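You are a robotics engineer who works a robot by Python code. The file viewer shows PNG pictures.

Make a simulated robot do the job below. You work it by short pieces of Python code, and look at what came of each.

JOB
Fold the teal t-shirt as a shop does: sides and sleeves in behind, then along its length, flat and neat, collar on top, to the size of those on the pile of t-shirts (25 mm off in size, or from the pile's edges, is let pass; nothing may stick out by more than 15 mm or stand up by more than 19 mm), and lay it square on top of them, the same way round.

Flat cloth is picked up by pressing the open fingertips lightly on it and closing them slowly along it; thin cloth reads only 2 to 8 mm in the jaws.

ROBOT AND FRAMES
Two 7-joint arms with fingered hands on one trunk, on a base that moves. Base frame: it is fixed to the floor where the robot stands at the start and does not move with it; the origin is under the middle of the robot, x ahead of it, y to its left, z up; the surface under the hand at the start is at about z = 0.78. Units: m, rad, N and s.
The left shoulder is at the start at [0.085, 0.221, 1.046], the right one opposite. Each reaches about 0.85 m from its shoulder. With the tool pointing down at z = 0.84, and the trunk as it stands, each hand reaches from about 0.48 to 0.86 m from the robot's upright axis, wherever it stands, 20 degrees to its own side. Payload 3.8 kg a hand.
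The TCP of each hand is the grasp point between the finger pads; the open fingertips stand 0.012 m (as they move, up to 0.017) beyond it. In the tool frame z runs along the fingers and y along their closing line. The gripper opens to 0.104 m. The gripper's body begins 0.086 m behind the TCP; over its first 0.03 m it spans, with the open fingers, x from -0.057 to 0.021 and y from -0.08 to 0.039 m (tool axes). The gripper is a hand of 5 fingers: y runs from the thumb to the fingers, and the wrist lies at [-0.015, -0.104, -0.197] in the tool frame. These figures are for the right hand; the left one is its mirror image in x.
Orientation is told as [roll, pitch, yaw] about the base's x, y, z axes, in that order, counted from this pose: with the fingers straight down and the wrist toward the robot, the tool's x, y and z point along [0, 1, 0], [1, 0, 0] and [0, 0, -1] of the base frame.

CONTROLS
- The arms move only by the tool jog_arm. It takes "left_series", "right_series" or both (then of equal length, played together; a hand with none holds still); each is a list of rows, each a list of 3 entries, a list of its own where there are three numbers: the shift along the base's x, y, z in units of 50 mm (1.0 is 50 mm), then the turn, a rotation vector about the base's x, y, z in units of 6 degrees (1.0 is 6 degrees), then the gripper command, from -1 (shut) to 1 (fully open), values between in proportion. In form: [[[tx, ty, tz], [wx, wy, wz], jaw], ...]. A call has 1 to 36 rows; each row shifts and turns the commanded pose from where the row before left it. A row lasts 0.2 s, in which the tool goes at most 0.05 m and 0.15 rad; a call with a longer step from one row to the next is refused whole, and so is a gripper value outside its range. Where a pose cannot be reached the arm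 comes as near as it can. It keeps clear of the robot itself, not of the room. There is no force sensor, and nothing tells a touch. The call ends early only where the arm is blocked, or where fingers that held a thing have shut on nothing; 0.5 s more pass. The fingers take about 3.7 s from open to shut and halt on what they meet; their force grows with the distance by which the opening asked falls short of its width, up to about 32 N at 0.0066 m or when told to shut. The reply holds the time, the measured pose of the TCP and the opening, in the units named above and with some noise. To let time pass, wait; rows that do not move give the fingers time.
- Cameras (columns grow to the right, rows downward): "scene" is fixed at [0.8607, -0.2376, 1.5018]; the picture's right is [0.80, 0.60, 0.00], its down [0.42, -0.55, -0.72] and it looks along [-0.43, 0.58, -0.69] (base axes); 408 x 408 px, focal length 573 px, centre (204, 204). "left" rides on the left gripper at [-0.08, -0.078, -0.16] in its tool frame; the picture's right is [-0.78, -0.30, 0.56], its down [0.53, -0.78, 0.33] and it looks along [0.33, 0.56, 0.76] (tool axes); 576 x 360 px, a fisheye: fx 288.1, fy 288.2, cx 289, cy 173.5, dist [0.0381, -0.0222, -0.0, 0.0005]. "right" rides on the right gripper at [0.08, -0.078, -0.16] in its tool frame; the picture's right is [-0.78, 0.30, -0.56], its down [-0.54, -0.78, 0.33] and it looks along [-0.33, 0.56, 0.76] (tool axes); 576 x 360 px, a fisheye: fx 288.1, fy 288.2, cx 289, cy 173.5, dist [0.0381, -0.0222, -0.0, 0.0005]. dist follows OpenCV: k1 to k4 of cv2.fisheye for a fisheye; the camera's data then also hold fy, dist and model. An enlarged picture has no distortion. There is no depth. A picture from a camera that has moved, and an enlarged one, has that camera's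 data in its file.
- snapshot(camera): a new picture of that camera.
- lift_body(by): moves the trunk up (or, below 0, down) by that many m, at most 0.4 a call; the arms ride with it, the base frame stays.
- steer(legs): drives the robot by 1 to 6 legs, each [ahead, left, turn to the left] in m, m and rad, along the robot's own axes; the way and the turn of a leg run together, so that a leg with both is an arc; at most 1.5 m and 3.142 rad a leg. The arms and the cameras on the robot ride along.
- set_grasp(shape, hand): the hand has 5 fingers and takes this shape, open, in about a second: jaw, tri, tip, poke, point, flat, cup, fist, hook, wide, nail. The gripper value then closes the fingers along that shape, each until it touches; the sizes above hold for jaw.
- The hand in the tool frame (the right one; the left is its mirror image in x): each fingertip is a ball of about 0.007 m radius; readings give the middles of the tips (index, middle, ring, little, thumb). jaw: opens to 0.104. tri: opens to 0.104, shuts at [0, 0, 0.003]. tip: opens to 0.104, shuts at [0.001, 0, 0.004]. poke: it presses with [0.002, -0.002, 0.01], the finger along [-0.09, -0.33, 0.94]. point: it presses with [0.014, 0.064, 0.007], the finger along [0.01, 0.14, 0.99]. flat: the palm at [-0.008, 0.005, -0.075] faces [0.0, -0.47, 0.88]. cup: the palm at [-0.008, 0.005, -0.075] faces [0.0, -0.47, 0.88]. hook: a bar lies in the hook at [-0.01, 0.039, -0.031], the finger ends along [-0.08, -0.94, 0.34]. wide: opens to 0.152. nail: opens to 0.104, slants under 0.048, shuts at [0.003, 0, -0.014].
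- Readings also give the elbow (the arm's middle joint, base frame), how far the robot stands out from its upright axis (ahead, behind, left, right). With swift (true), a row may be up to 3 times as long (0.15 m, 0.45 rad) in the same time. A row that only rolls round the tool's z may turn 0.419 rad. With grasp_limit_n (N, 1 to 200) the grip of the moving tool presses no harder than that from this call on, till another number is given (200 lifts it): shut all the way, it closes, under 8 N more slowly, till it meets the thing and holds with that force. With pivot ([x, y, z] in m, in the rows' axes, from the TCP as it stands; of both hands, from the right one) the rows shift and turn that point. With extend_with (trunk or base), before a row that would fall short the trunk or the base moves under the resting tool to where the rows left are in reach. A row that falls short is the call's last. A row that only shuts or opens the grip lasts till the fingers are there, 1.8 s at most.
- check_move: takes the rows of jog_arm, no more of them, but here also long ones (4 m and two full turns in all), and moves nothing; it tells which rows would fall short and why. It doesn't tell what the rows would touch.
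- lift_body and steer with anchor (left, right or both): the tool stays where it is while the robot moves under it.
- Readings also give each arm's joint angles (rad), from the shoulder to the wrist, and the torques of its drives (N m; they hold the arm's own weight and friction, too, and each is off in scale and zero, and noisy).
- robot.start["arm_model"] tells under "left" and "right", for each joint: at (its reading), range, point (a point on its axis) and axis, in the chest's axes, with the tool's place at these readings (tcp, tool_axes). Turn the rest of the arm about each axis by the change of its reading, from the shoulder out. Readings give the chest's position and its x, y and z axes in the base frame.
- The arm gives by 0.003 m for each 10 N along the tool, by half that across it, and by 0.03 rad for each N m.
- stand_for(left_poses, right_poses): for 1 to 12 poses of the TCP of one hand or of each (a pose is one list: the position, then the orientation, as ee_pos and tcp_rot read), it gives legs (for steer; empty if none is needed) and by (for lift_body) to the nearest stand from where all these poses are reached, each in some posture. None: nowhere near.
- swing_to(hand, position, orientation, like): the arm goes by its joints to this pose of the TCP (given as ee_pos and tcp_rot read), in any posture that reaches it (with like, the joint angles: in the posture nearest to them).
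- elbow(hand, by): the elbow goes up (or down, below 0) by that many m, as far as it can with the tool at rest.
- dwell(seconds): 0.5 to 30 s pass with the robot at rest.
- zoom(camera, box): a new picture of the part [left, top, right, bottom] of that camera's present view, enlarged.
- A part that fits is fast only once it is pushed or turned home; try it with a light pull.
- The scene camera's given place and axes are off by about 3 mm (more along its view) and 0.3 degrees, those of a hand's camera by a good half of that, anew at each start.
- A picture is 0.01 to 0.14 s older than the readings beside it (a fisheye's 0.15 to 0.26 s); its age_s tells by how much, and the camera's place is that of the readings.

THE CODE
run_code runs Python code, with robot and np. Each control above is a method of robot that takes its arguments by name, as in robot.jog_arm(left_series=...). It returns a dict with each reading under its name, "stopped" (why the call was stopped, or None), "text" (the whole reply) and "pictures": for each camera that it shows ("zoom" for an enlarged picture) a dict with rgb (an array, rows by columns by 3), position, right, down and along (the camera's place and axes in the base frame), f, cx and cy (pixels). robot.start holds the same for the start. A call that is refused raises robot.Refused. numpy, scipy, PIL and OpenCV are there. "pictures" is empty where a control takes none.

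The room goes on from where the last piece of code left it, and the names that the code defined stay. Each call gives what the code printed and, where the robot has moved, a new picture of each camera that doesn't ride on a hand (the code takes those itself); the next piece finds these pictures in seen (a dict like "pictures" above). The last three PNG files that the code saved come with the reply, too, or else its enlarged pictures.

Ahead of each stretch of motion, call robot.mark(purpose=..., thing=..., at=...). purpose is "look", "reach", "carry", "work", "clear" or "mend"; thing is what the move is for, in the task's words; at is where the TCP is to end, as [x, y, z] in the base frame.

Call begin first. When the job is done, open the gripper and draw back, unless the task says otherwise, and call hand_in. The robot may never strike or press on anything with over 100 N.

Request:
begin()

```text
The code runs in /workdir/runs/start0.
time_s: 0.0
left_ee_pos: [0.4524, 0.3712, 1.0634]
left_tcp_rot: [-0.002, 0.002, -0.005]
left_grip_width: 0.1038
left_shape: jaw
left_fingertips: [[-0.0058, 0.0575, 0.0023], [0.0116, 0.0594, 0.0038], [0.0285, 0.0597, 0.0004], [0.0421, 0.0575, -0.0197], [0.0006, -0.0582, 0.0019]]
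left_joint angles: [1.155, 1.461, -0.148, 2.033, 1.522, -1.703, 0.476]
left_joint torques: [6.48, 7.17, 5.6, -0.22, -0.34, 0.81, 0.03]
left_elbow: [0.132, 0.5108, 1.0461]
right_ee_pos: [0.5119, -0.0495, 1.0207]
right_tcp_rot: [-0.004, -0.005, -0.005]
right_grip_width: 0.1036
right_shape: jaw
right_fingertips: [[0.006, 0.0583, 0.0031], [-0.0114, 0.0592, 0.0034], [-0.028, 0.0588, 0.0002], [-0.0425, 0.057, -0.0185], [-0.0006, -0.0583, 0.0012]]
right_joint angles: [2.117, 0.625, -1.347, 1.957, -1.852, 1.686, -1.859]
right_joint torques: [14.12, -0.87, 8.0, -1.18, -0.75, -0.35, 0.01]
right_elbow: [0.3269, -0.369, 1.1221]
trunk travel left (down, up): [-0.137, 0.32]
robot x, y, heading: [-0.0003, 0.0008, 0.0]
stands out: [0.58, 0.32, 0.58, 0.43]
chest position: [0.047, 0.0, 1.0563]
chest axes: [[0.9645, -0.0001, -0.264], [0.0, 1.0, -0.0001], [0.264, 0.0001, 0.9645]]
at 0 s; pictures: scene
```

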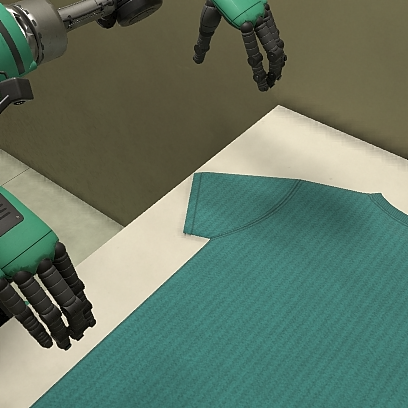

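```python
from PIL import Image
import json
print(robot.start.keys())
pics={}
for c in ['scene','left','right']:
    r=robot.snapshot(camera=c)
    p=r['pictures'][c]; pics[c]=p
    print(c,{k:v for k,v in p.items() if k!='rgb'})
    im=Image.fromarray(p['rgb']); im=im.resize((im.width*2,im.height*2),Image.LANCZOS); im.save(f'{c}0.png')
print(robot.start['arm_model'])
```

```text
dict_keys(['stopped', 'text', 'time_s', 'left_ee_pos', 'left_tcp_rot', 'left_grip_width', 'left_shape', 'left_fingertips', 'left_joint angles', 'left_joint torques', 'left_elbow', 'right_ee_pos', 'right_tcp_rot', 'right_grip_width', 'right_shape', 'right_fingertips', 'right_joint angles', 'right_joint torques', 'right_elbow', 'trunk travel left (down, up)', 'robot x, y, heading', 'stands out', 'chest position', 'chest axes', 'pictures', 'arm_model'])
scene {'position': array([ 0.8607, -0.2376,  1.5018]), 'right': array([0.7994, 0.6009, 0.    ]), 'down': array([ 0.4153, -0.5525, -0.7227]), 'along': array([-0.4343,  0.5777, -0.6911]), 'f': 572.8, 'cx': 204.0, 'cy': 204.0, 'age_s': 0.019}
left {'position': array([0.3741, 0.2917, 1.2226]), 'right': array([-0.3008, -0.7757, -0.5549]), 'down': array([-0.7742,  0.5383, -0.3329]), 'along': array([ 0.5569,  0.3294, -0.7624]), 'f': 288.1, 'cx': 289.0, 'cy': 173.5, 'fy': 288.2, 'dist': array([ 0.0381, -0.0222, -0.    ,  0.0005]), 'model': 'fisheye', 'age_s': 0.183}
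right {'position': array([0.4329, 0.0309, 1.1811]), 'right': array([ 0.2888, -0.7757,  0.5612]), 'down': array([-0.7773, -0.5322, -0.3356]), 'along': array([ 0.5589, -0.3393, -0.7567]), 'f': 288.1, 'cx': 289.0, 'cy': 173.5, 'fy': 288.2, 'dist': array([ 0.0381, -0.0222, -0.    ,  0.0005]), 'model': 'fisheye', 'age_s': 0.231}
{'left': {'at': [1.15488, 1.46049, -0.14818, 2.03244, 1.52158, -1.70309, 0.477], 'range': [[-1.15192, 2.96706], [-0.40143, 2.56563], [-2.56563, 2.56563], [0.03491, 2.51327], [-2.86234, 2.86234], [-2.00713, 2.00713], [-3.00197, 3.00197]], 'point': [[0.0396, 0.152, 0.0002], [0.0396, 0.221, 0.0002], [0.0484, 0.3081, -0.0037], [0.0848, 0.5108, 0.0123], [0.1399, 0.4889, 0.1038], [0.2365, 0.3869, 0.277], [0.2799, 0.3866, 0.2433]], 'axis': [[0.0, -1.0, -0.0001], [0.4037, -0.0001, 0.9149], [-0.1006, -0.9939, 0.0443], [0.8398, -0.1087, -0.532], [-0.4329, 0.4574, -0.7768], [-0.286, -0.8869, -0.3628], [-0.7903, 0.0042, 0.6127]], 'slides': [False, False, False, False, False, False, False], 'tcp': [0.3889, 0.3711, 0.1141], 'tool_axes': [[0.0054, 1.0, 0.0], [0.9649, -0.0052, 0.2624], [0.2624, -0.0014, -0.965]]}, 'right': {'at': [2.11639, 0.62553, -1.3467, 1.95669, -1.85127, 1.68599, -1.85825], 'range': [[-1.15192, 2.96706], [-0.40143, 2.56563], [-2.56563, 2.56563], [0.03491, 2.51327], [-2.86234, 2.86234], [-2.00713, 2.00713], [-3.00197, 3.00197]], 'point': [[0.0396, -0.1522, 0.0002], [0.0396, -0.2212, 0.0002], [0.1003, -0.2725, 0.037], [0.253, -0.3688, 0.1375], [0.285, -0.2761, 0.1851], [0.3038, -0.0636, 0.2503], [0.3475, -0.0639, 0.2169]], 'axis': [[0.0, -1.0, -0.0001], [0.5192, 0.0001, -0.8546], [0.6928, -0.5856, 0.4209], [-0.6175, -0.1802, 0.7656], [0.0844, 0.9526, 0.2923], [-0.5806, 0.2854, -0.7625], [0.7948, -0.0047, -0.6069]], 'slides': [False, False, False,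 False, False, False, False], 'tcp': [0.4576, -0.0496, 0.0885], 'tool_axes': [[0.005, 1.0, -0.0013], [0.963, -0.0044, 0.2695], [0.2695, -0.0026, -0.963]]}}
at 0 s; pictures: scene0.png, left0.png, right0.png
```

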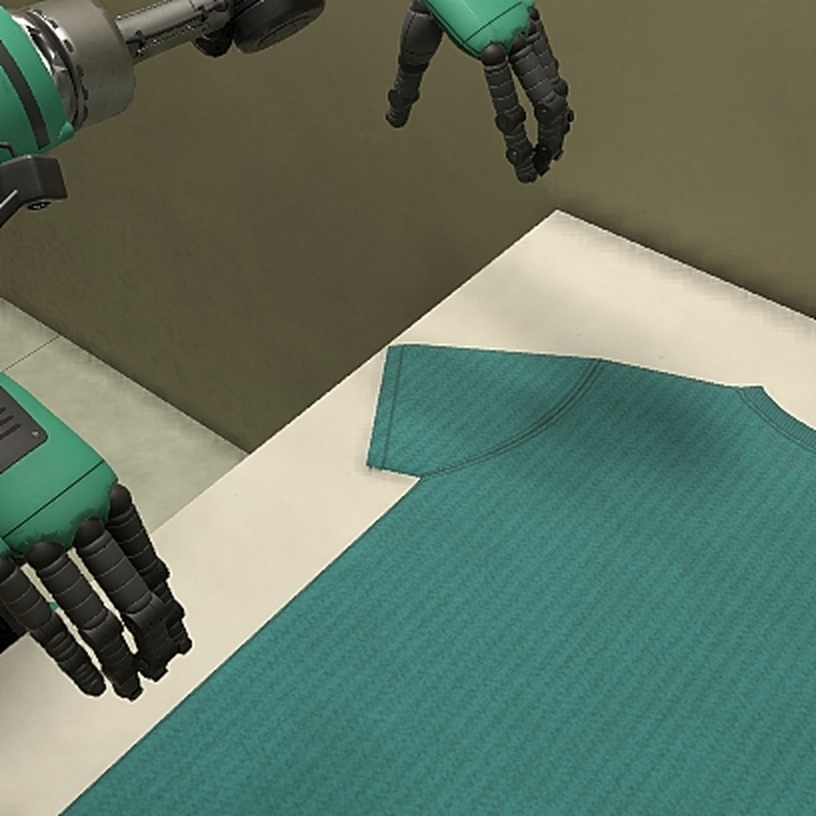

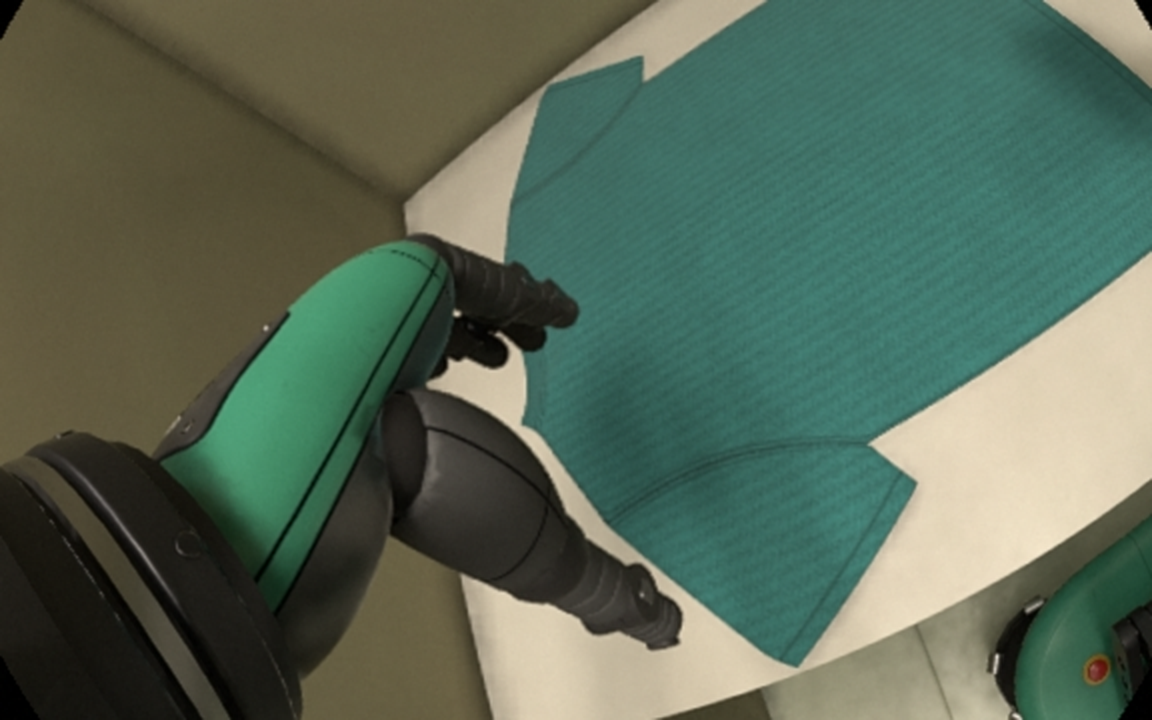

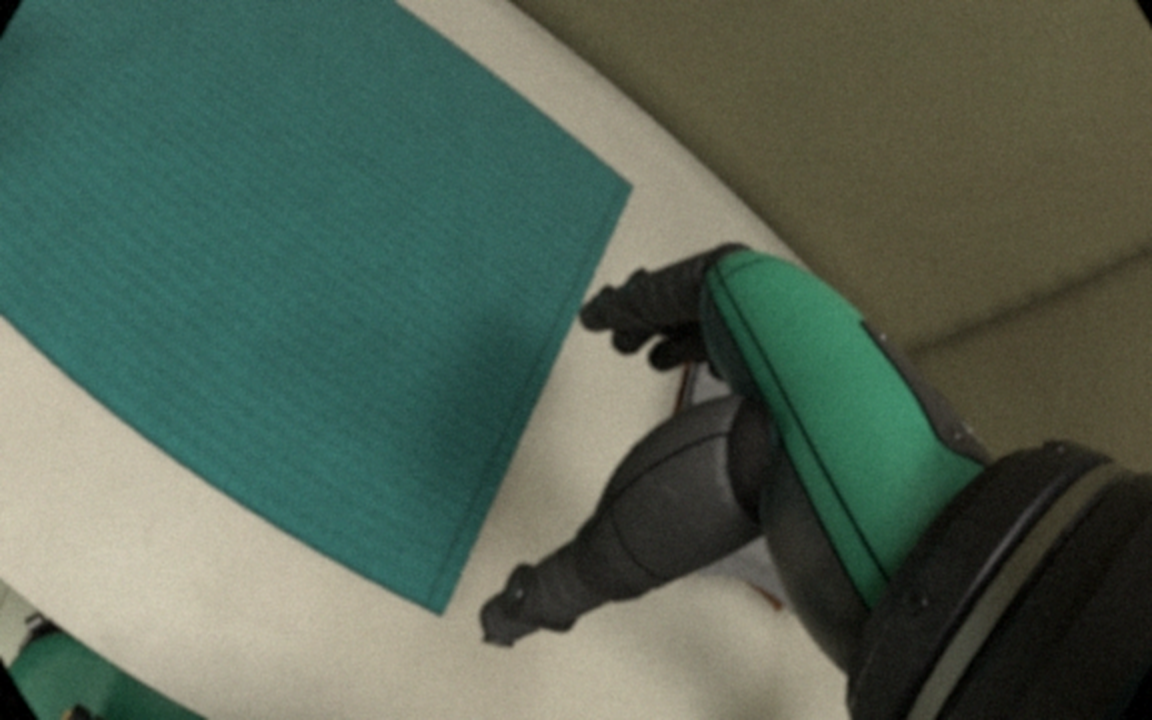

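```python
import cv2
from PIL import ImageDraw
def project(p,P):
    P=np.asarray(P,float); d=P-p['position']
    x=d@p['right']; y=d@p['down']; z=d@p['along']
    if p.get('model')=='fisheye':
        r=np.hypot(x,y); th=np.arctan2(r,z); k=p['dist']
        thd=th*(1+k[0]*th**2+k[1]*th**4+k[2]*th**6+k[3]*th**8)
        s=thd/np.maximum(r,1e-9)
        u=p['cx']+p['f']*x*s; v=p['cy']+p['fy']*y*s
        ok=th<1.35
    else:
        u=p['cx']+p['f']*x/z; v=p['cy']+p.get('fy',p['f'])*y/z; ok=z>0
    return u,v,ok
def ray(p,u,v):
    a=(u-p['cx'])/p['f']; b=(v-p['cy'])/p.get('fy',p['f'])
    if p.get('model')=='fisheye':
        thd=np.hypot(a,b); k=p['dist']; th=thd
        for i in range(20):
            th=thd/(1+k[0]*th**2+k[1]*th**4+k[2]*th**6+k[3]*th**8)
        s=np.sin(th)/max(thd,1e-9); d=a*s*p['right']+b*s*p['down']+np.cos(th)*p['along']
    else:
        d=a*p['right']+b*p['down']+p['along']
    return d/np.linalg.norm(d)
def back(p,u,v,z=0.78):
    d=ray(p,u,v); t=(z-p['position'][2])/d[2]; return p['position']+t*d
def ortho(p,z=0.78,xr=(0.15,1.15),yr=(-0.7,0.8),s=800,grid=True,step=0.1):
    # up = +x, left=+y
    H=int((xr[1]-xr[0])*s); W=int((yr[1]-yr[0])*s)
    X=xr[1]-(np.arange(H)+.5)/s; Y=yr[1]-(np.arange(W)+.5)/s
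    XX,YY=np.meshgrid(X,Y,indexing='ij')
    u,v,ok=project(p,np.stack([XX,YY,np.full_like(XX,z)],-1))
    u=np.where(ok,u,-100); v=np.where(ok,v,-100)
    im=cv2.remap(p['rgb'],(u-.5).astype(np.float32),(v-.5).astype(np.float32),cv2.INTER_CUBIC)
    im=Image.fromarray(im)
    if grid:
        d=ImageDraw.Draw(im,'RGBA')
        for x in np.arange(np.ceil(xr[0]/step)*step,xr[1],step):
            r=(xr[1]-x)*s; d.line([(0,r),(W,r)],fill=(255,255,0,70)); d.text((2,r),f'{x:.2f}',fill=(255,0,0,255))
        for y in np.arange(np.ceil(yr[0]/step)*step,yr[1],step):
            c=(yr[1]-y)*s; d.line([(c,0),(c,H)],fill=(255,255,0,70)); d.text((c+2,2),f'{y:.2f}',fill=(255,0,0,255))
    return im
for c in pics: ortho(pics[c]).save(f'o_{c}.png')
```

```text
at 0 s; pictures: o_scene.png, o_left.png, o_right.png
```

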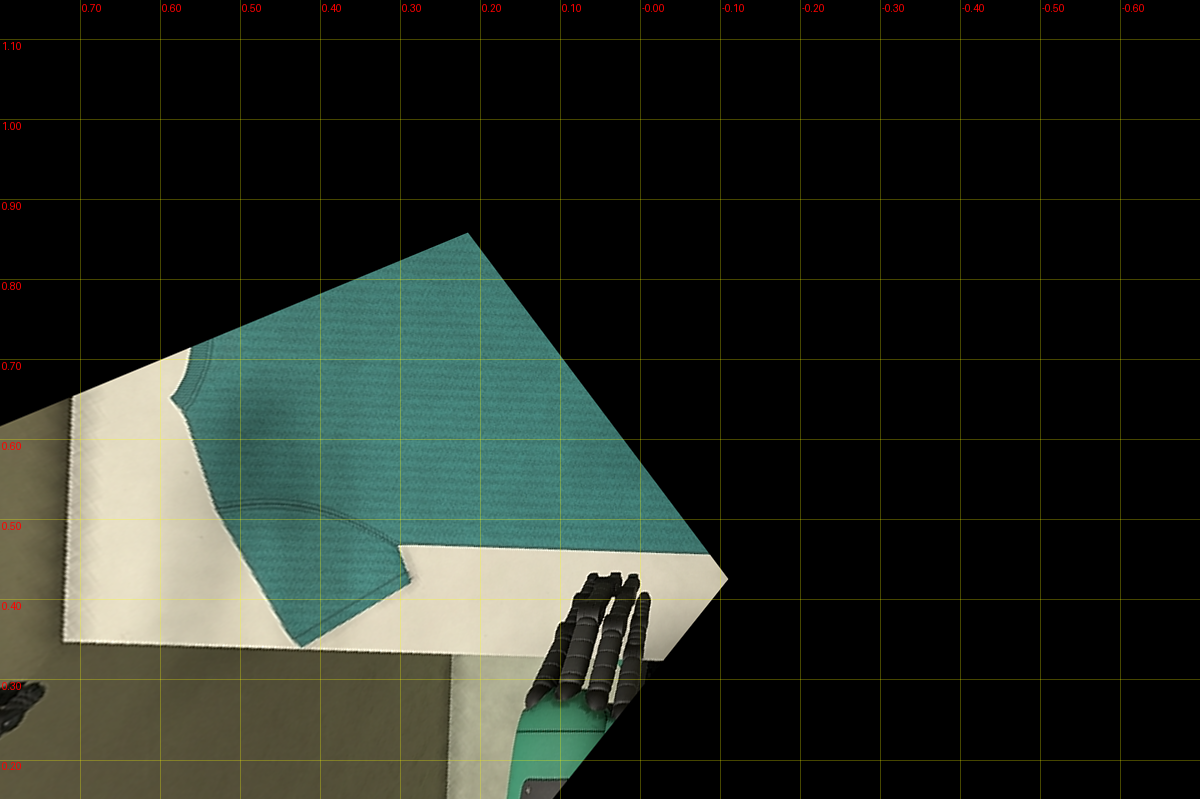

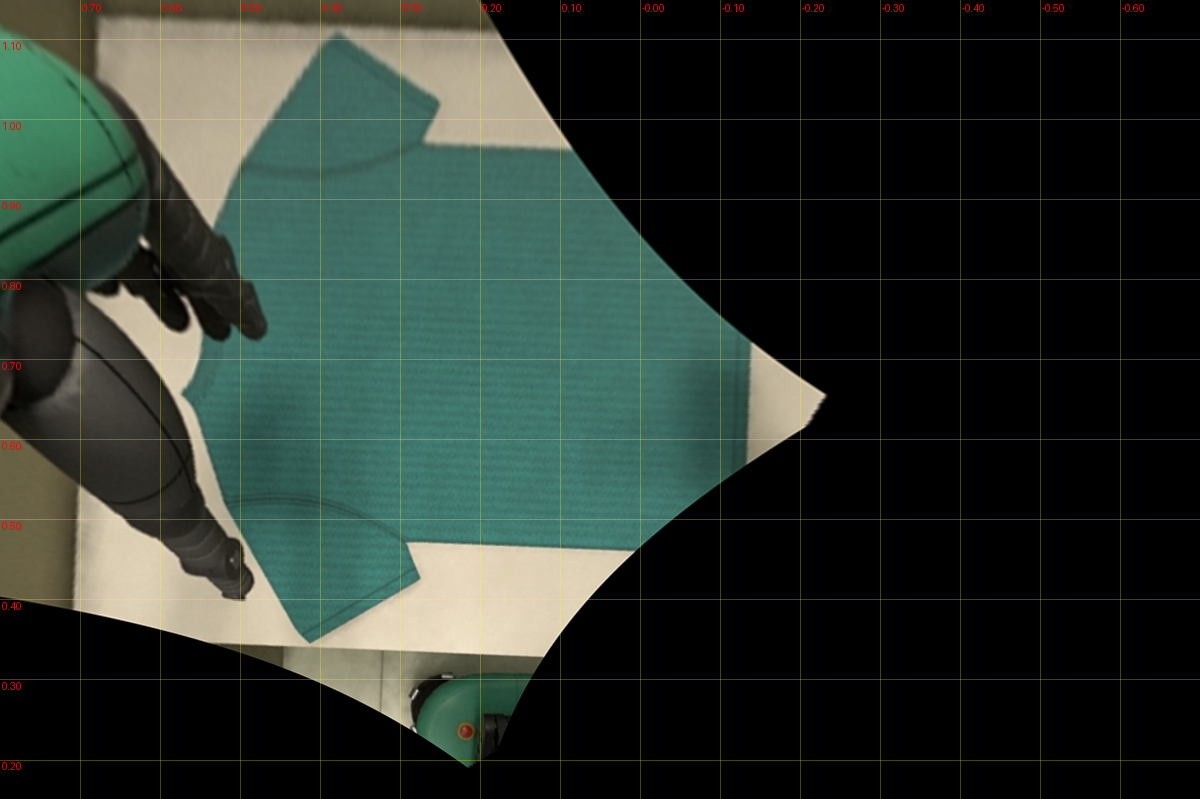

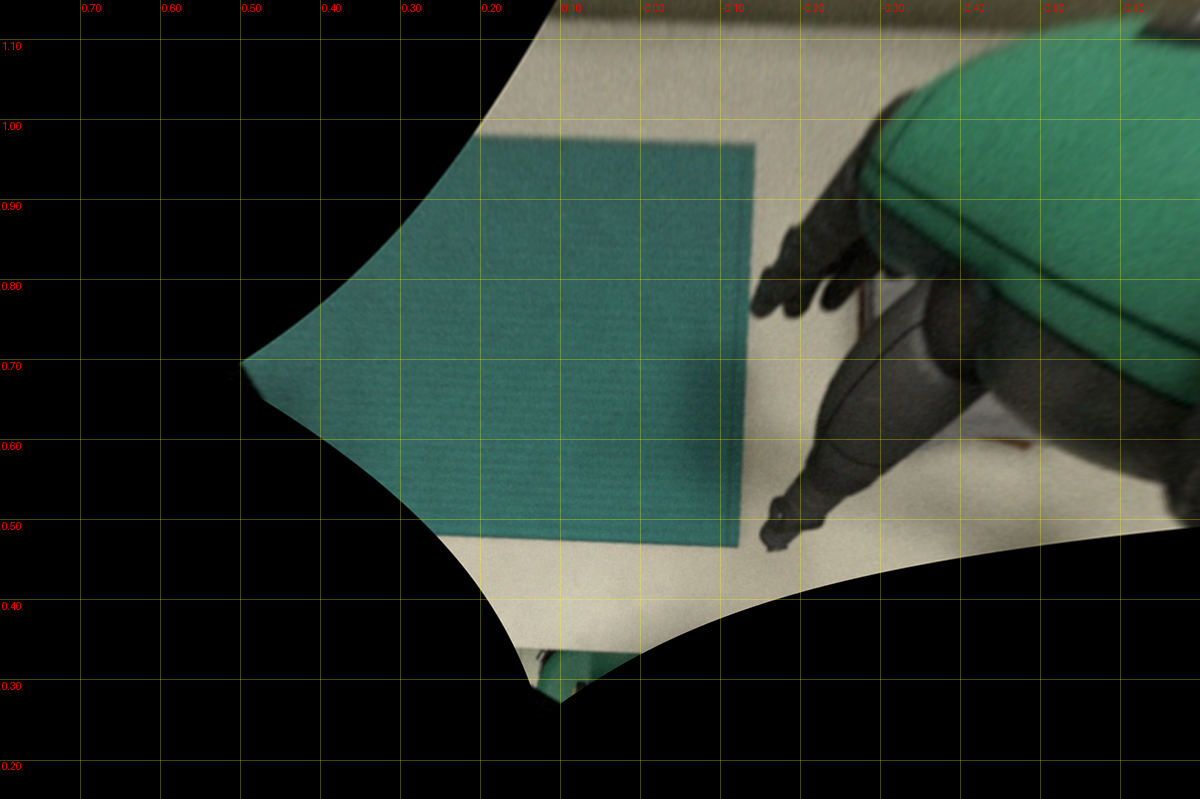

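```python
r=robot.zoom(camera='scene',box=[300,140,408,248]); Image.fromarray(r['pictures']['zoom']['rgb']).save('z1.png')
r=robot.zoom(camera='right',box=[300,160,450,330]); Image.fromarray(r['pictures']['zoom']['rgb']).save('z2.png')
r=robot.zoom(camera='left',box=[220,100,340,240]); Image.fromarray(r['pictures']['zoom']['rgb']).save('z3.png')
print(r['pictures']['zoom']['rgb'].shape)
```

```text
(576, 576, 3)
at 0 s; pictures: z1.png, z2.png, z3.png
```

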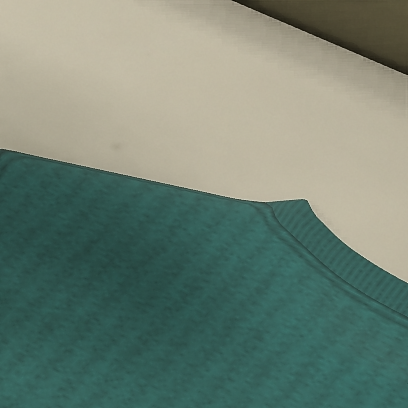

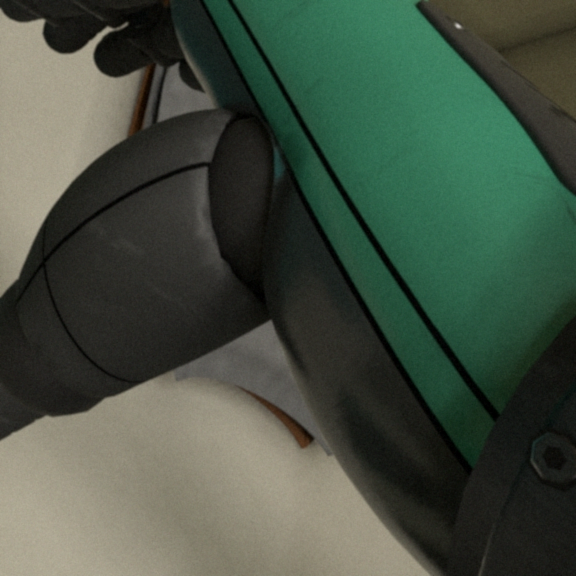

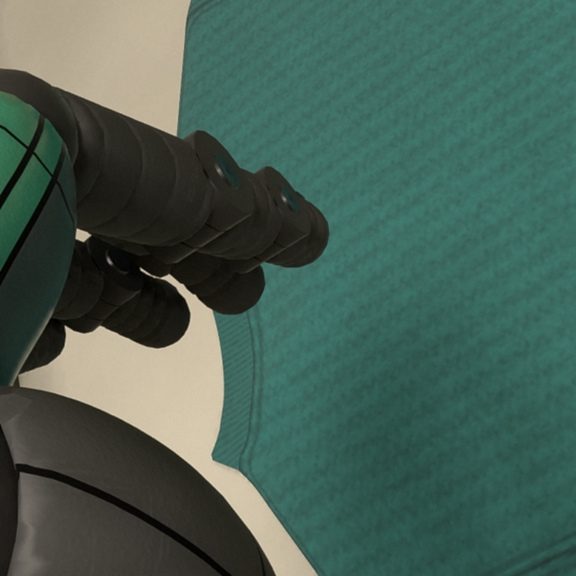

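```python
from scipy.spatial.transform import Rotation as Rot
R0=np.array([[0,1,0],[1,0,0],[0,0,-1.]]).T
def Rtool(rpy): return Rot.from_euler('xyz',rpy).as_matrix()@R0
st=robot.start
camrel={}
for h in ['left','right']:
    R=Rtool(st[h+'_tcp_rot']); p=pics[h]
    camrel[h]=dict(pos=R.T@(p['position']-st[h+'_ee_pos']),right=R.T@p['right'],down=R.T@p['down'],along=R.T@p['along'])
    print(camrel[h])
def camat(h,pos,rpy):
    R=Rtool(rpy); c=camrel[h]; p=dict(pics[h])
    p.update(position=np.array(pos)+R@c['pos'],right=R@c['right'],down=R@c['down'],along=R@c['along'])
    return p
ims=[]
for pos,rpy in [([0.55,-0.25,1.04],[0,0,-0.45]),([0.53,-0.2,1.04],[0,0,-0.6]),([0.55,-0.3,1.04],[0,0,-0.35])]:
    ims.append(np.array(ortho(camat('right',pos,rpy),z=0.8,xr=(0.3,1.15),yr=(-0.75,0.1),s=500)))
Image.fromarray(np.hstack(ims)).save('plan.png')
print(robot.check_move(right_series=[[[0.04/.05,-0.2/.05,0.02/.05],[0,0,-0.5/np.radians(6)],1]])['text'])
```

```text
{'pos': array([-0.08020843, -0.07821977, -0.15888378]), 'right': array([-0.77608176, -0.29580736,  0.557046  ]), 'down': array([ 0.53509012, -0.77621446,  0.33338358]), 'along': array([0.33370228, 0.55676973, 0.7606221 ])}
{'pos': array([ 0.07936018, -0.07859802, -0.16111373]), 'right': array([-0.77647903,  0.2954772 , -0.55662816]), 'down': array([-0.53474866, -0.77629761,  0.33386433]), 'along': array([-0.33346061,  0.55679902,  0.7608334 ])}
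every row is in reach
right fingertips at the last pose, as now bent (base frame): [[0.605, -0.272, 1.038], [0.598, -0.288, 1.037], [0.59, -0.303, 1.041], [0.581, -0.315, 1.06], [0.5, -0.221, 1.039]]
at 0 s; pictures: scene, plan.png
```

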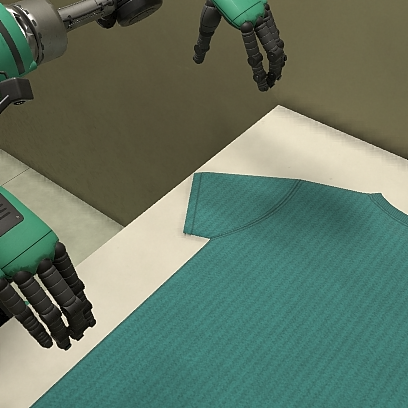

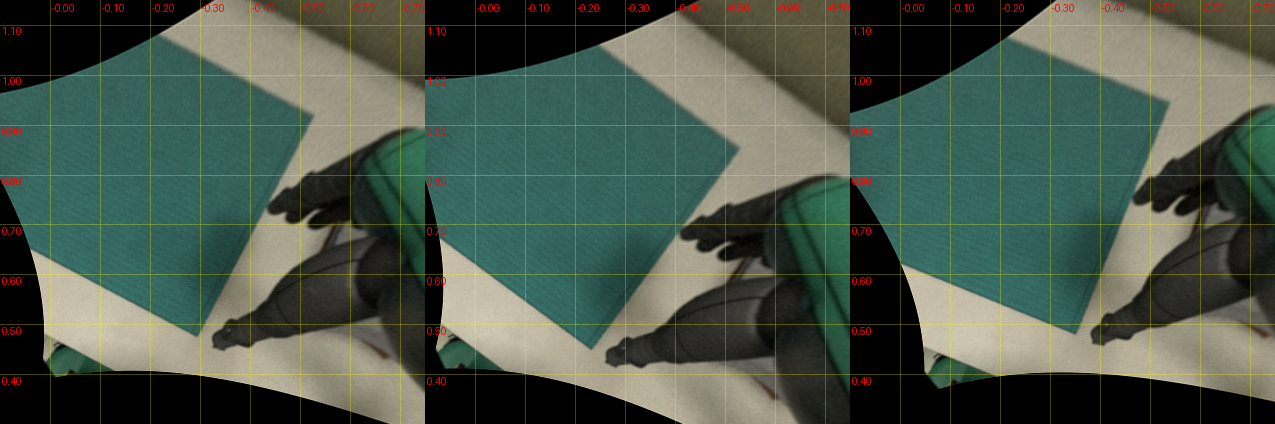

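```python
p=pics['right']
for u,v in [(460,177),(570,126)]:
    d=ray(p,u,v); t=(1.10-p['position'][0])/d[0]; print(p['position']+t*d)
def D(a): return a/np.radians(6)
ims=[]
for pos,rpy in [([0.52,-0.36,1.05],[0,0,-0.5]),([0.50,-0.33,1.06],[0,0,-0.65])]:
    ims.append(np.array(ortho(camat('right',pos,rpy),z=0.8,xr=(0.3,1.15),yr=(-0.75,0.1),s=500)))
Image.fromarray(np.hstack(ims)).save('plan.png')
r=robot.check_move(right_series=[[[0.0/.05,-0.3/.05,0.03/.05],[0,0,D(-0.6)],1]]); print(r)
```

```text
[ 1.1        -0.7464646   0.83193556]
[ 1.1        -0.73054032  1.26007543]
{'stopped': None, 'text': 'every row is in reach\nright fingertips at the last pose, as now bent (base frame): [[0.563, -0.378, 1.048], [0.554, -0.392, 1.047], [0.544, -0.406, 1.051], [0.534, -0.417, 1.07], [0.463, -0.316, 1.049]]', 'every row is in reach': '', 'right fingertips at the last pose, as now bent (base frame)': [[0.563, -0.378, 1.048], [0.554, -0.392, 1.047], [0.544, -0.406, 1.051], [0.534, -0.417, 1.07], [0.463, -0.316, 1.049]], 'pictures': {}}
at 0 s; pictures: scene, plan.png
```

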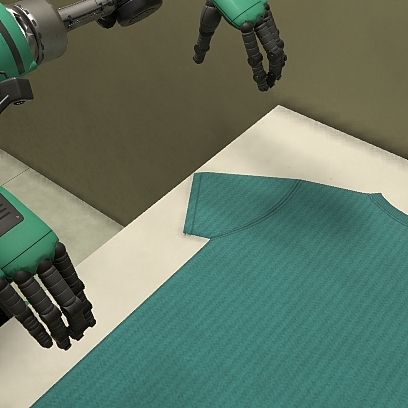

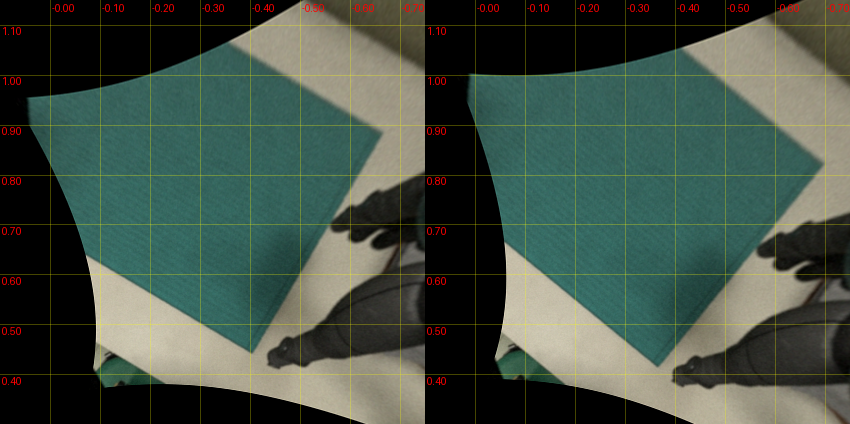

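```python
from scipy.spatial.transform import Slerp
cmd={h:dict(p=np.array(st[h+'_ee_pos'],float),R=Rot.from_euler('xyz',st[h+'_tcp_rot']),g=1.0) for h in ['left','right']}
last=st
def E(rpy): return Rot.from_euler('xyz',rpy)
def rows_from(h,poses):
    # poses: list of (p,Rot,g) one per row
    p=cmd[h]['p']; R=cmd[h]['R']; rows=[]
    for q,Q,g in poses:
        rows.append([list(map(float,(np.array(q)-p)/.05)),list(map(float,(Q*R.inv()).as_rotvec()/np.radians(6))),float(np.clip(g,-1,1))])
        p=np.array(q,float); R=Q
    return rows
def seg(a,b,n,ease=True):
    (p0,R_0,g0),(p1,R_1,g1)=a,b
    rv=(R_1*R_0.inv()).as_rotvec(); out=[]
    for i in range(1,n+1):
        t=i/n
        s=(0.5*t+0.5*(0.5-0.5*np.cos(np.pi*t))) if ease else t
        out.append((np.array(p0)+(np.array(p1)-np.array(p0))*s,Rot.from_rotvec(rv*s)*R_0,g0+(g1-g0)*s))
    return out
def cur(h): return (cmd[h]['p'].copy(),cmd[h]['R'],cmd[h]['g'])
def show(r):
    print('t',r.get('time_s'),'stopped',r['stopped'])
    for h in ['left','right']:
        print(h,r[h+'_ee_pos'],r[h+'_tcp_rot'],'w',r[h+'_grip_width'],'elb',r[h+'_elbow'],'cmd',np.round(cmd[h]['p'],4))
    print('base',r['robot x, y, heading'],'chest',r['chest position'],r['trunk travel left (down, up)'])
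def play(left=None,right=None,check=False,quiet=False,**kw):
    global last
    n=len(left if left is not None else right)
    if check:
        a={}
        if left is not None: a['left_series']=rows_from('left',left)
        if right is not None: a['right_series']=rows_from('right',right)
        return robot.check_move(**a)['text']
    for i in range(0,n,36):
        a={}
        if left is not None: a['left_series']=rows_from('left',left[i:i+36])
        if right is not None: a['right_series']=rows_from('right',right[i:i+36])
        r=robot.jog_arm(**a,**kw); last=r
        for h,s in (('left',left),('right',right)):
            if s is not None:
                q,Q,g=s[i:i+36][-1]; cmd[h]=dict(p=np.array(q,float),R=Q,g=g)
        if r['stopped']:
            print(r['text']); break
    if not quiet: show(r)
    return r
def snap(c):
    return robot.snapshot(camera=c)['pictures'][c]
def save(p,name,k=2):
    im=Image.fromarray(p['rgb']); im.resize((im.width*k,im.height*k),Image.LANCZOS).save(name)
tgt=(np.array([0.51,-0.34,1.05]),E([0,0,-0.58]),1.0)
robot.mark(purpose='look',thing='the pile of t-shirts',at=list(tgt[0]))
r=play(right=seg(cur('right'),tgt,8))
print(r['text']); print(r['pictures'].keys())
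pR1=snap('right'); save(pR1,'r1.png'); ortho(pR1,z=0.8,xr=(0.45,1.0),yr=(-0.7,-0.1),s=1600,step=0.05).save('o_r1.png')
```

```text
t 2.2 stopped None
left [0.4522, 0.3712, 1.0634] [-0.002, 0.002, -0.005] w 0.1038 elb [0.132, 0.5108, 1.0461] cmd [0.4524 0.3712 1.0634]
right [0.5098, -0.3406, 1.0498] [0.002, 0.002, -0.578] w 0.1036 elb [0.1959, -0.489, 1.092] cmd [ 0.51 -0.34  1.05]
base [-0.0003, 0.0008, 0.0] chest [0.0471, 0.0001, 1.0563] [-0.137, 0.32]
time_s: 2.2
left_ee_pos: [0.4522, 0.3712, 1.0634]
left_tcp_rot: [-0.002, 0.002, -0.005]
left_grip_width: 0.1038
left_shape: jaw
left_fingertips: [[-0.0058, 0.0575, 0.0023], [0.0116, 0.0594, 0.0038], [0.0285, 0.0597, 0.0004], [0.0421, 0.0575, -0.0197], [0.0006, -0.0582, 0.0019]]
left_joint angles: [1.155, 1.461, -0.148, 2.033, 1.522, -1.705, 0.478]
left_joint torques: [6.57, 6.39, 5.66, -0.34, -0.36, 0.78, 0.04]
left_elbow: [0.132, 0.5108, 1.0461]
right_ee_pos: [0.5098, -0.3406, 1.0498]
right_tcp_rot: [0.002, 0.002, -0.578]
right_grip_width: 0.1036
right_shape: jaw
right_fingertips: [[0.006, 0.0583, 0.0031], [-0.0114, 0.0592, 0.0034], [-0.028, 0.0588, 0.0002], [-0.0425, 0.057, -0.0185], [-0.0006, -0.0583, 0.0012]]
right_joint angles: [2.164, 1.248, -1.319, 1.972, -1.887, 1.838, -1.988]
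right_joint torques: [11.47, -3.84, 7.62, -0.88, -0.79, -0.4, -0.01]
right_elbow: [0.1959, -0.489, 1.092]
right joints allow a turn about the tool's z of: [1.571, -0.873]
trunk travel left (down, up): [-0.137, 0.32]
robot x, y, heading: [-0.0003, 0.0008, 0.0]
stands out: [0.57, 0.32, 0.58, 0.56]
chest position: [0.0471, 0.0001, 1.0563]
chest axes: [[0.9645, -0.0001, -0.2641], [0.0, 1.0, -0.0002], [0.2641, 0.0002, 0.9645]]
dict_keys([])
at 2 s; pictures: scene, r1.png, o_r1.png
```

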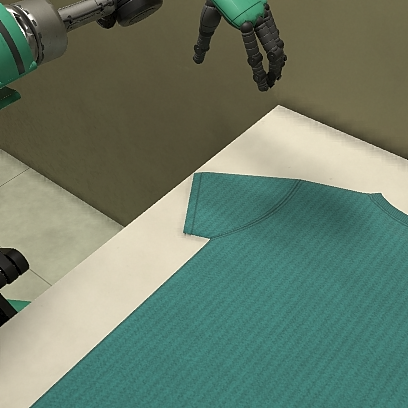

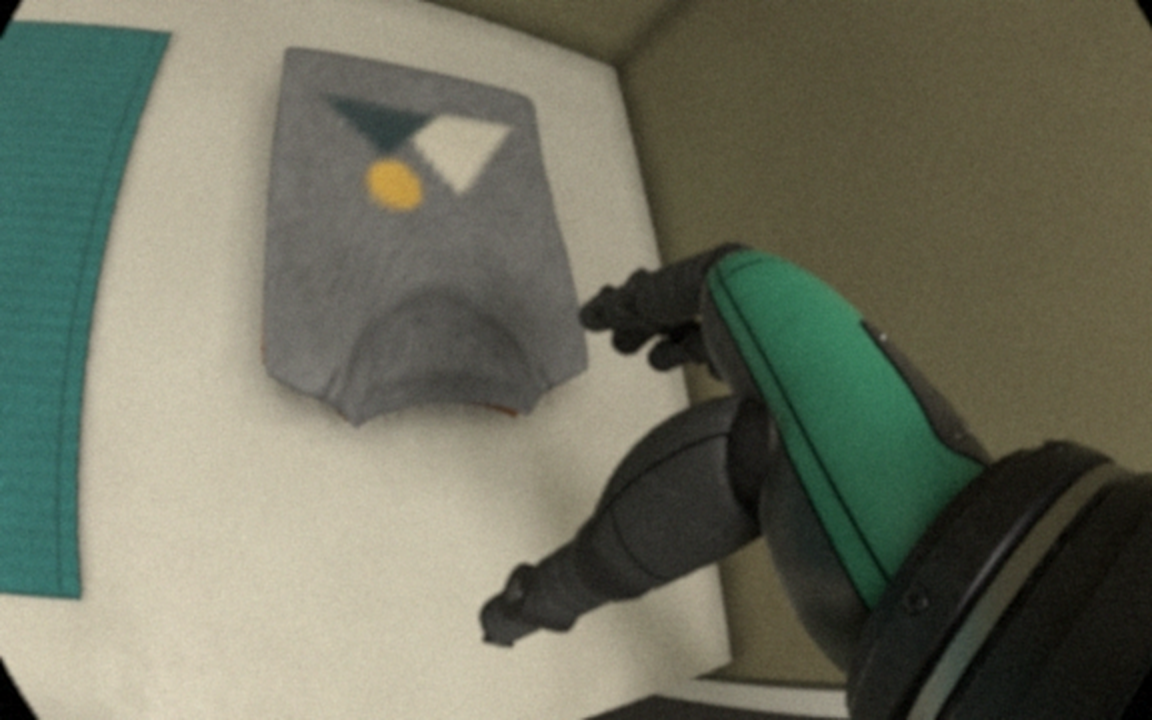

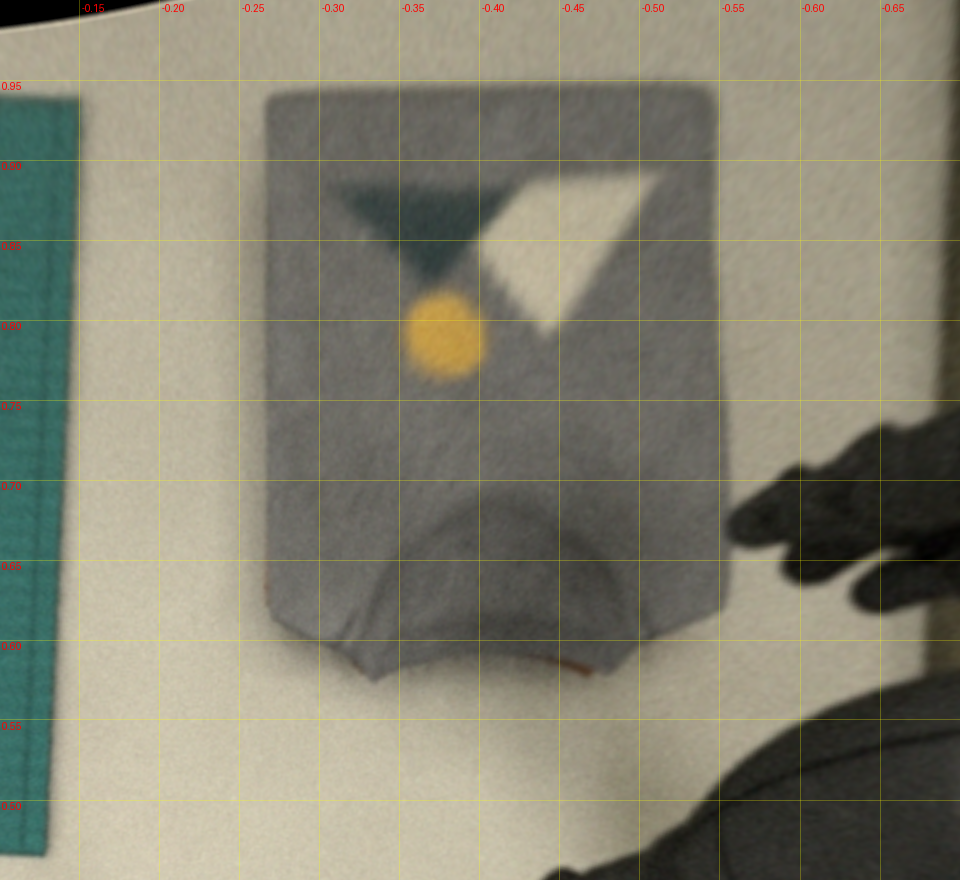

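```python
def zoom(c,box): return robot.zoom(camera=c,box=box)['pictures']['zoom']
zP=zoom('right',[115,15,315,225]); save(zP,'z1.png')
zC=zoom('right',[125,140,305,240]); save(zC,'z2.png')
ortho(zP,z=0.81,xr=(0.5,1.0),yr=(-0.65,-0.2),s=2000,step=0.05).save('z3.png')
print({k:v for k,v in zP.items() if k!='rgb'})
```

```text
{'position': array([ 0.4876, -0.2318,  1.2113]), 'right': array([-0.1771, -0.8128,  0.555 ]), 'down': array([-0.9424, -0.0227, -0.3338]), 'along': array([ 0.2838, -0.5821, -0.762 ]), 'f': 637.9, 'cx': 501.0, 'cy': 445.8, 'age_s': 0.22}
at 2 s; pictures: z1.png, z2.png, z3.png
```

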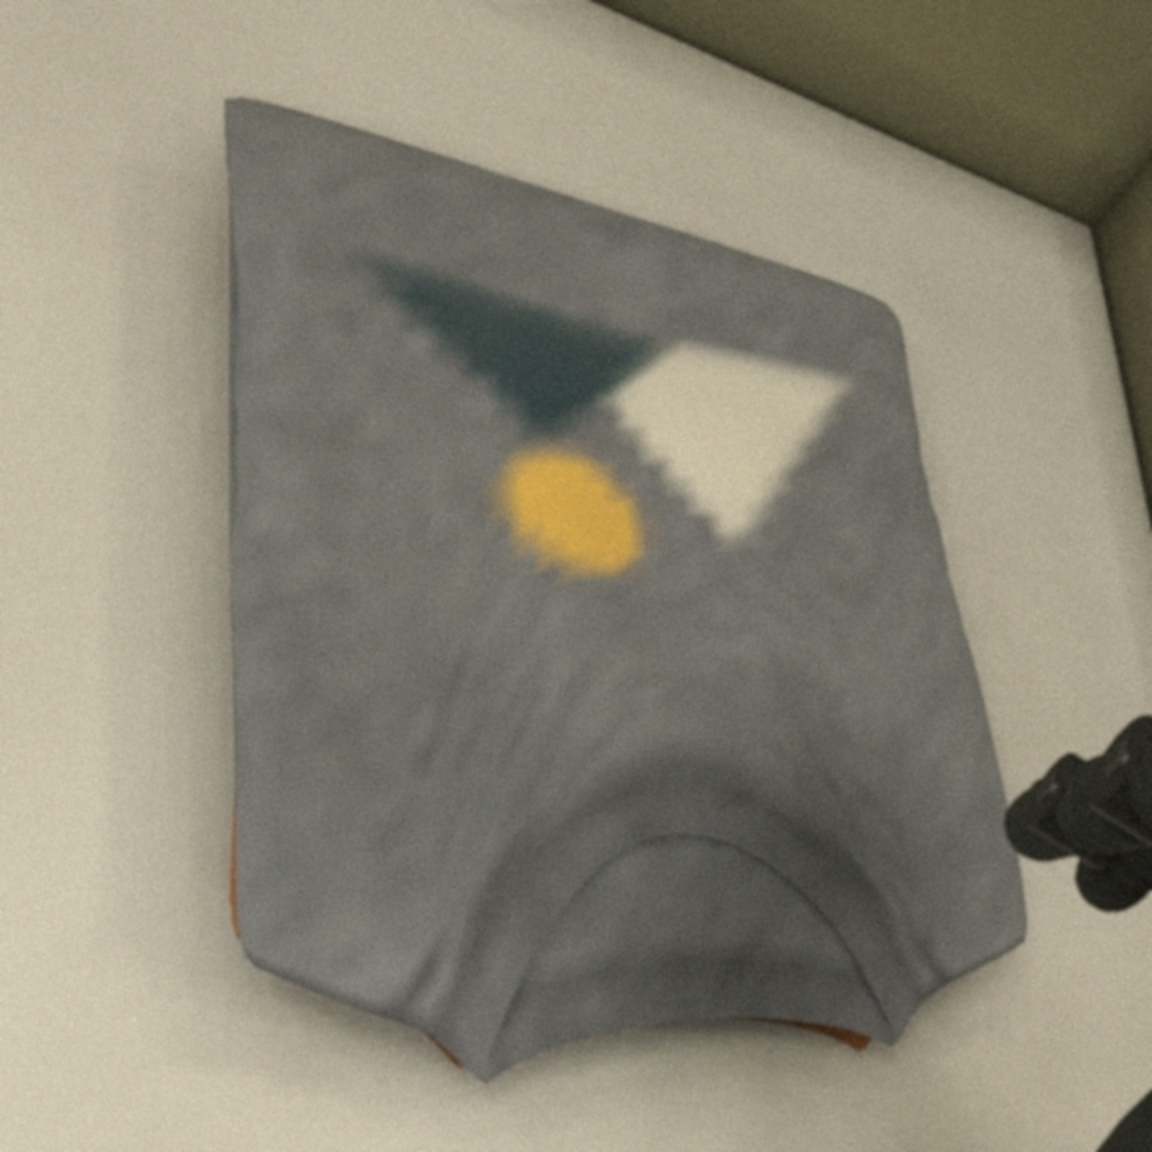

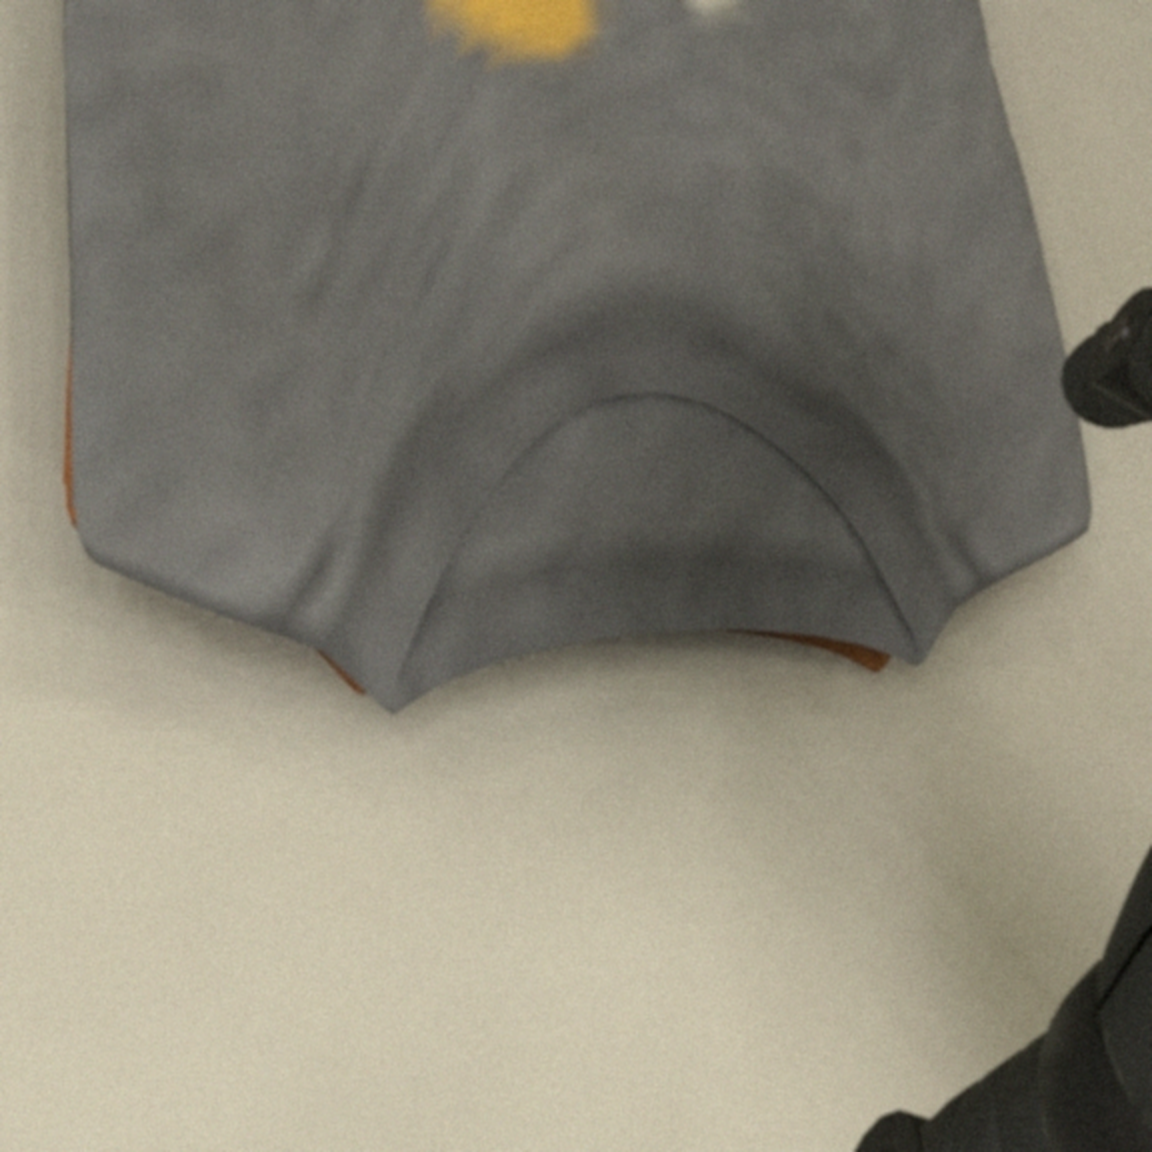

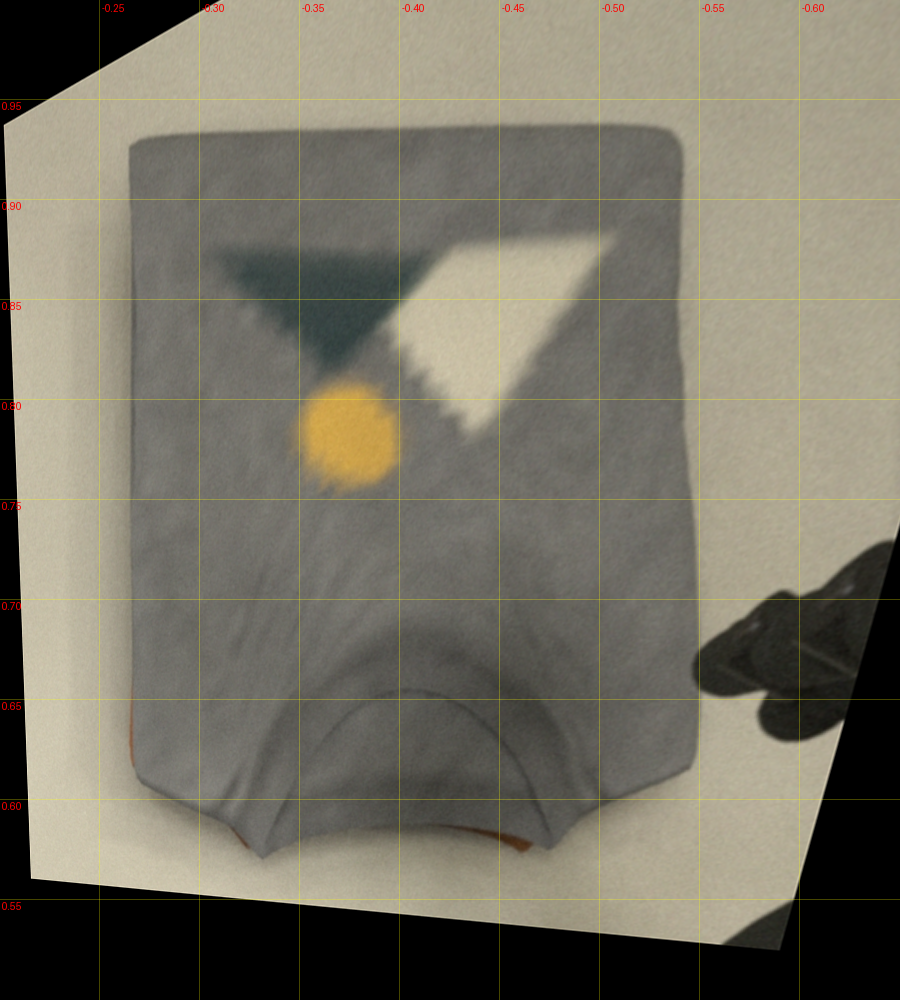

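```python
def tri(obs):
    A=np.zeros((3,3)); b=np.zeros(3)
    for p,u,v in obs:
        d=ray(p,u,v); M=np.eye(3)-np.outer(d,d); A+=M; b+=M@p['position']
    X=np.linalg.solve(A,b)
    return np.round(X,4),[round(float(np.linalg.norm(np.cross(X-p['position'],ray(p,u,v)))),4) for p,u,v in obs]
print('brown tip',tri([(pics['right'],780/2,609/2),(zC,878/2,671/2)]))
print('hem near',tri([(pics['right'],443/2,615/2),(pR1,81/2,598/2)]))
print('hem far',tri([(pics['right'],633/2,186/2),(pR1,172/2,33/2)]))
print('sleeve tip',tri([(pics['left'],797/2,667/2),(pics['scene'],388/2,346/2)]))
print('sleeve low',tri([(pics['left'],917/2,483/2),(pics['scene'],367/2,466/2)]))
print('collar',tri([(pics['left'],523/2,424/2),(pics['scene'],762/2,386/2)]))
print('armpit',tri([(pics['left'],869/2,444/2),(pics['scene'],419/2,479/2)]))
a=Image.fromarray(pics['right']['rgb'][250:330,330:420]).resize((900,800),Image.BICUBIC); a.save('z1.png')
```

```text
brown tip (array([ 0.5823, -0.4718,  0.7912]), [0.0041, 0.0041])
hem near (array([ 0.4658, -0.1232,  0.7806]), [0.0013, 0.0013])
hem far (array([ 0.969 , -0.1444,  0.7764]), [0.0033, 0.0033])
sleeve tip (array([0.3482, 0.4101, 0.7932]), [0.0015, 0.0015])
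sleeve low (array([0.4273, 0.2768, 0.7908]), [0.0023, 0.0023])
collar (array([0.6545, 0.5705, 0.7892]), [0.0045, 0.0045])
armpit (array([0.4708, 0.2931, 0.7885]), [0.0021, 0.0021])
at 2 s; pictures: z1.png
```

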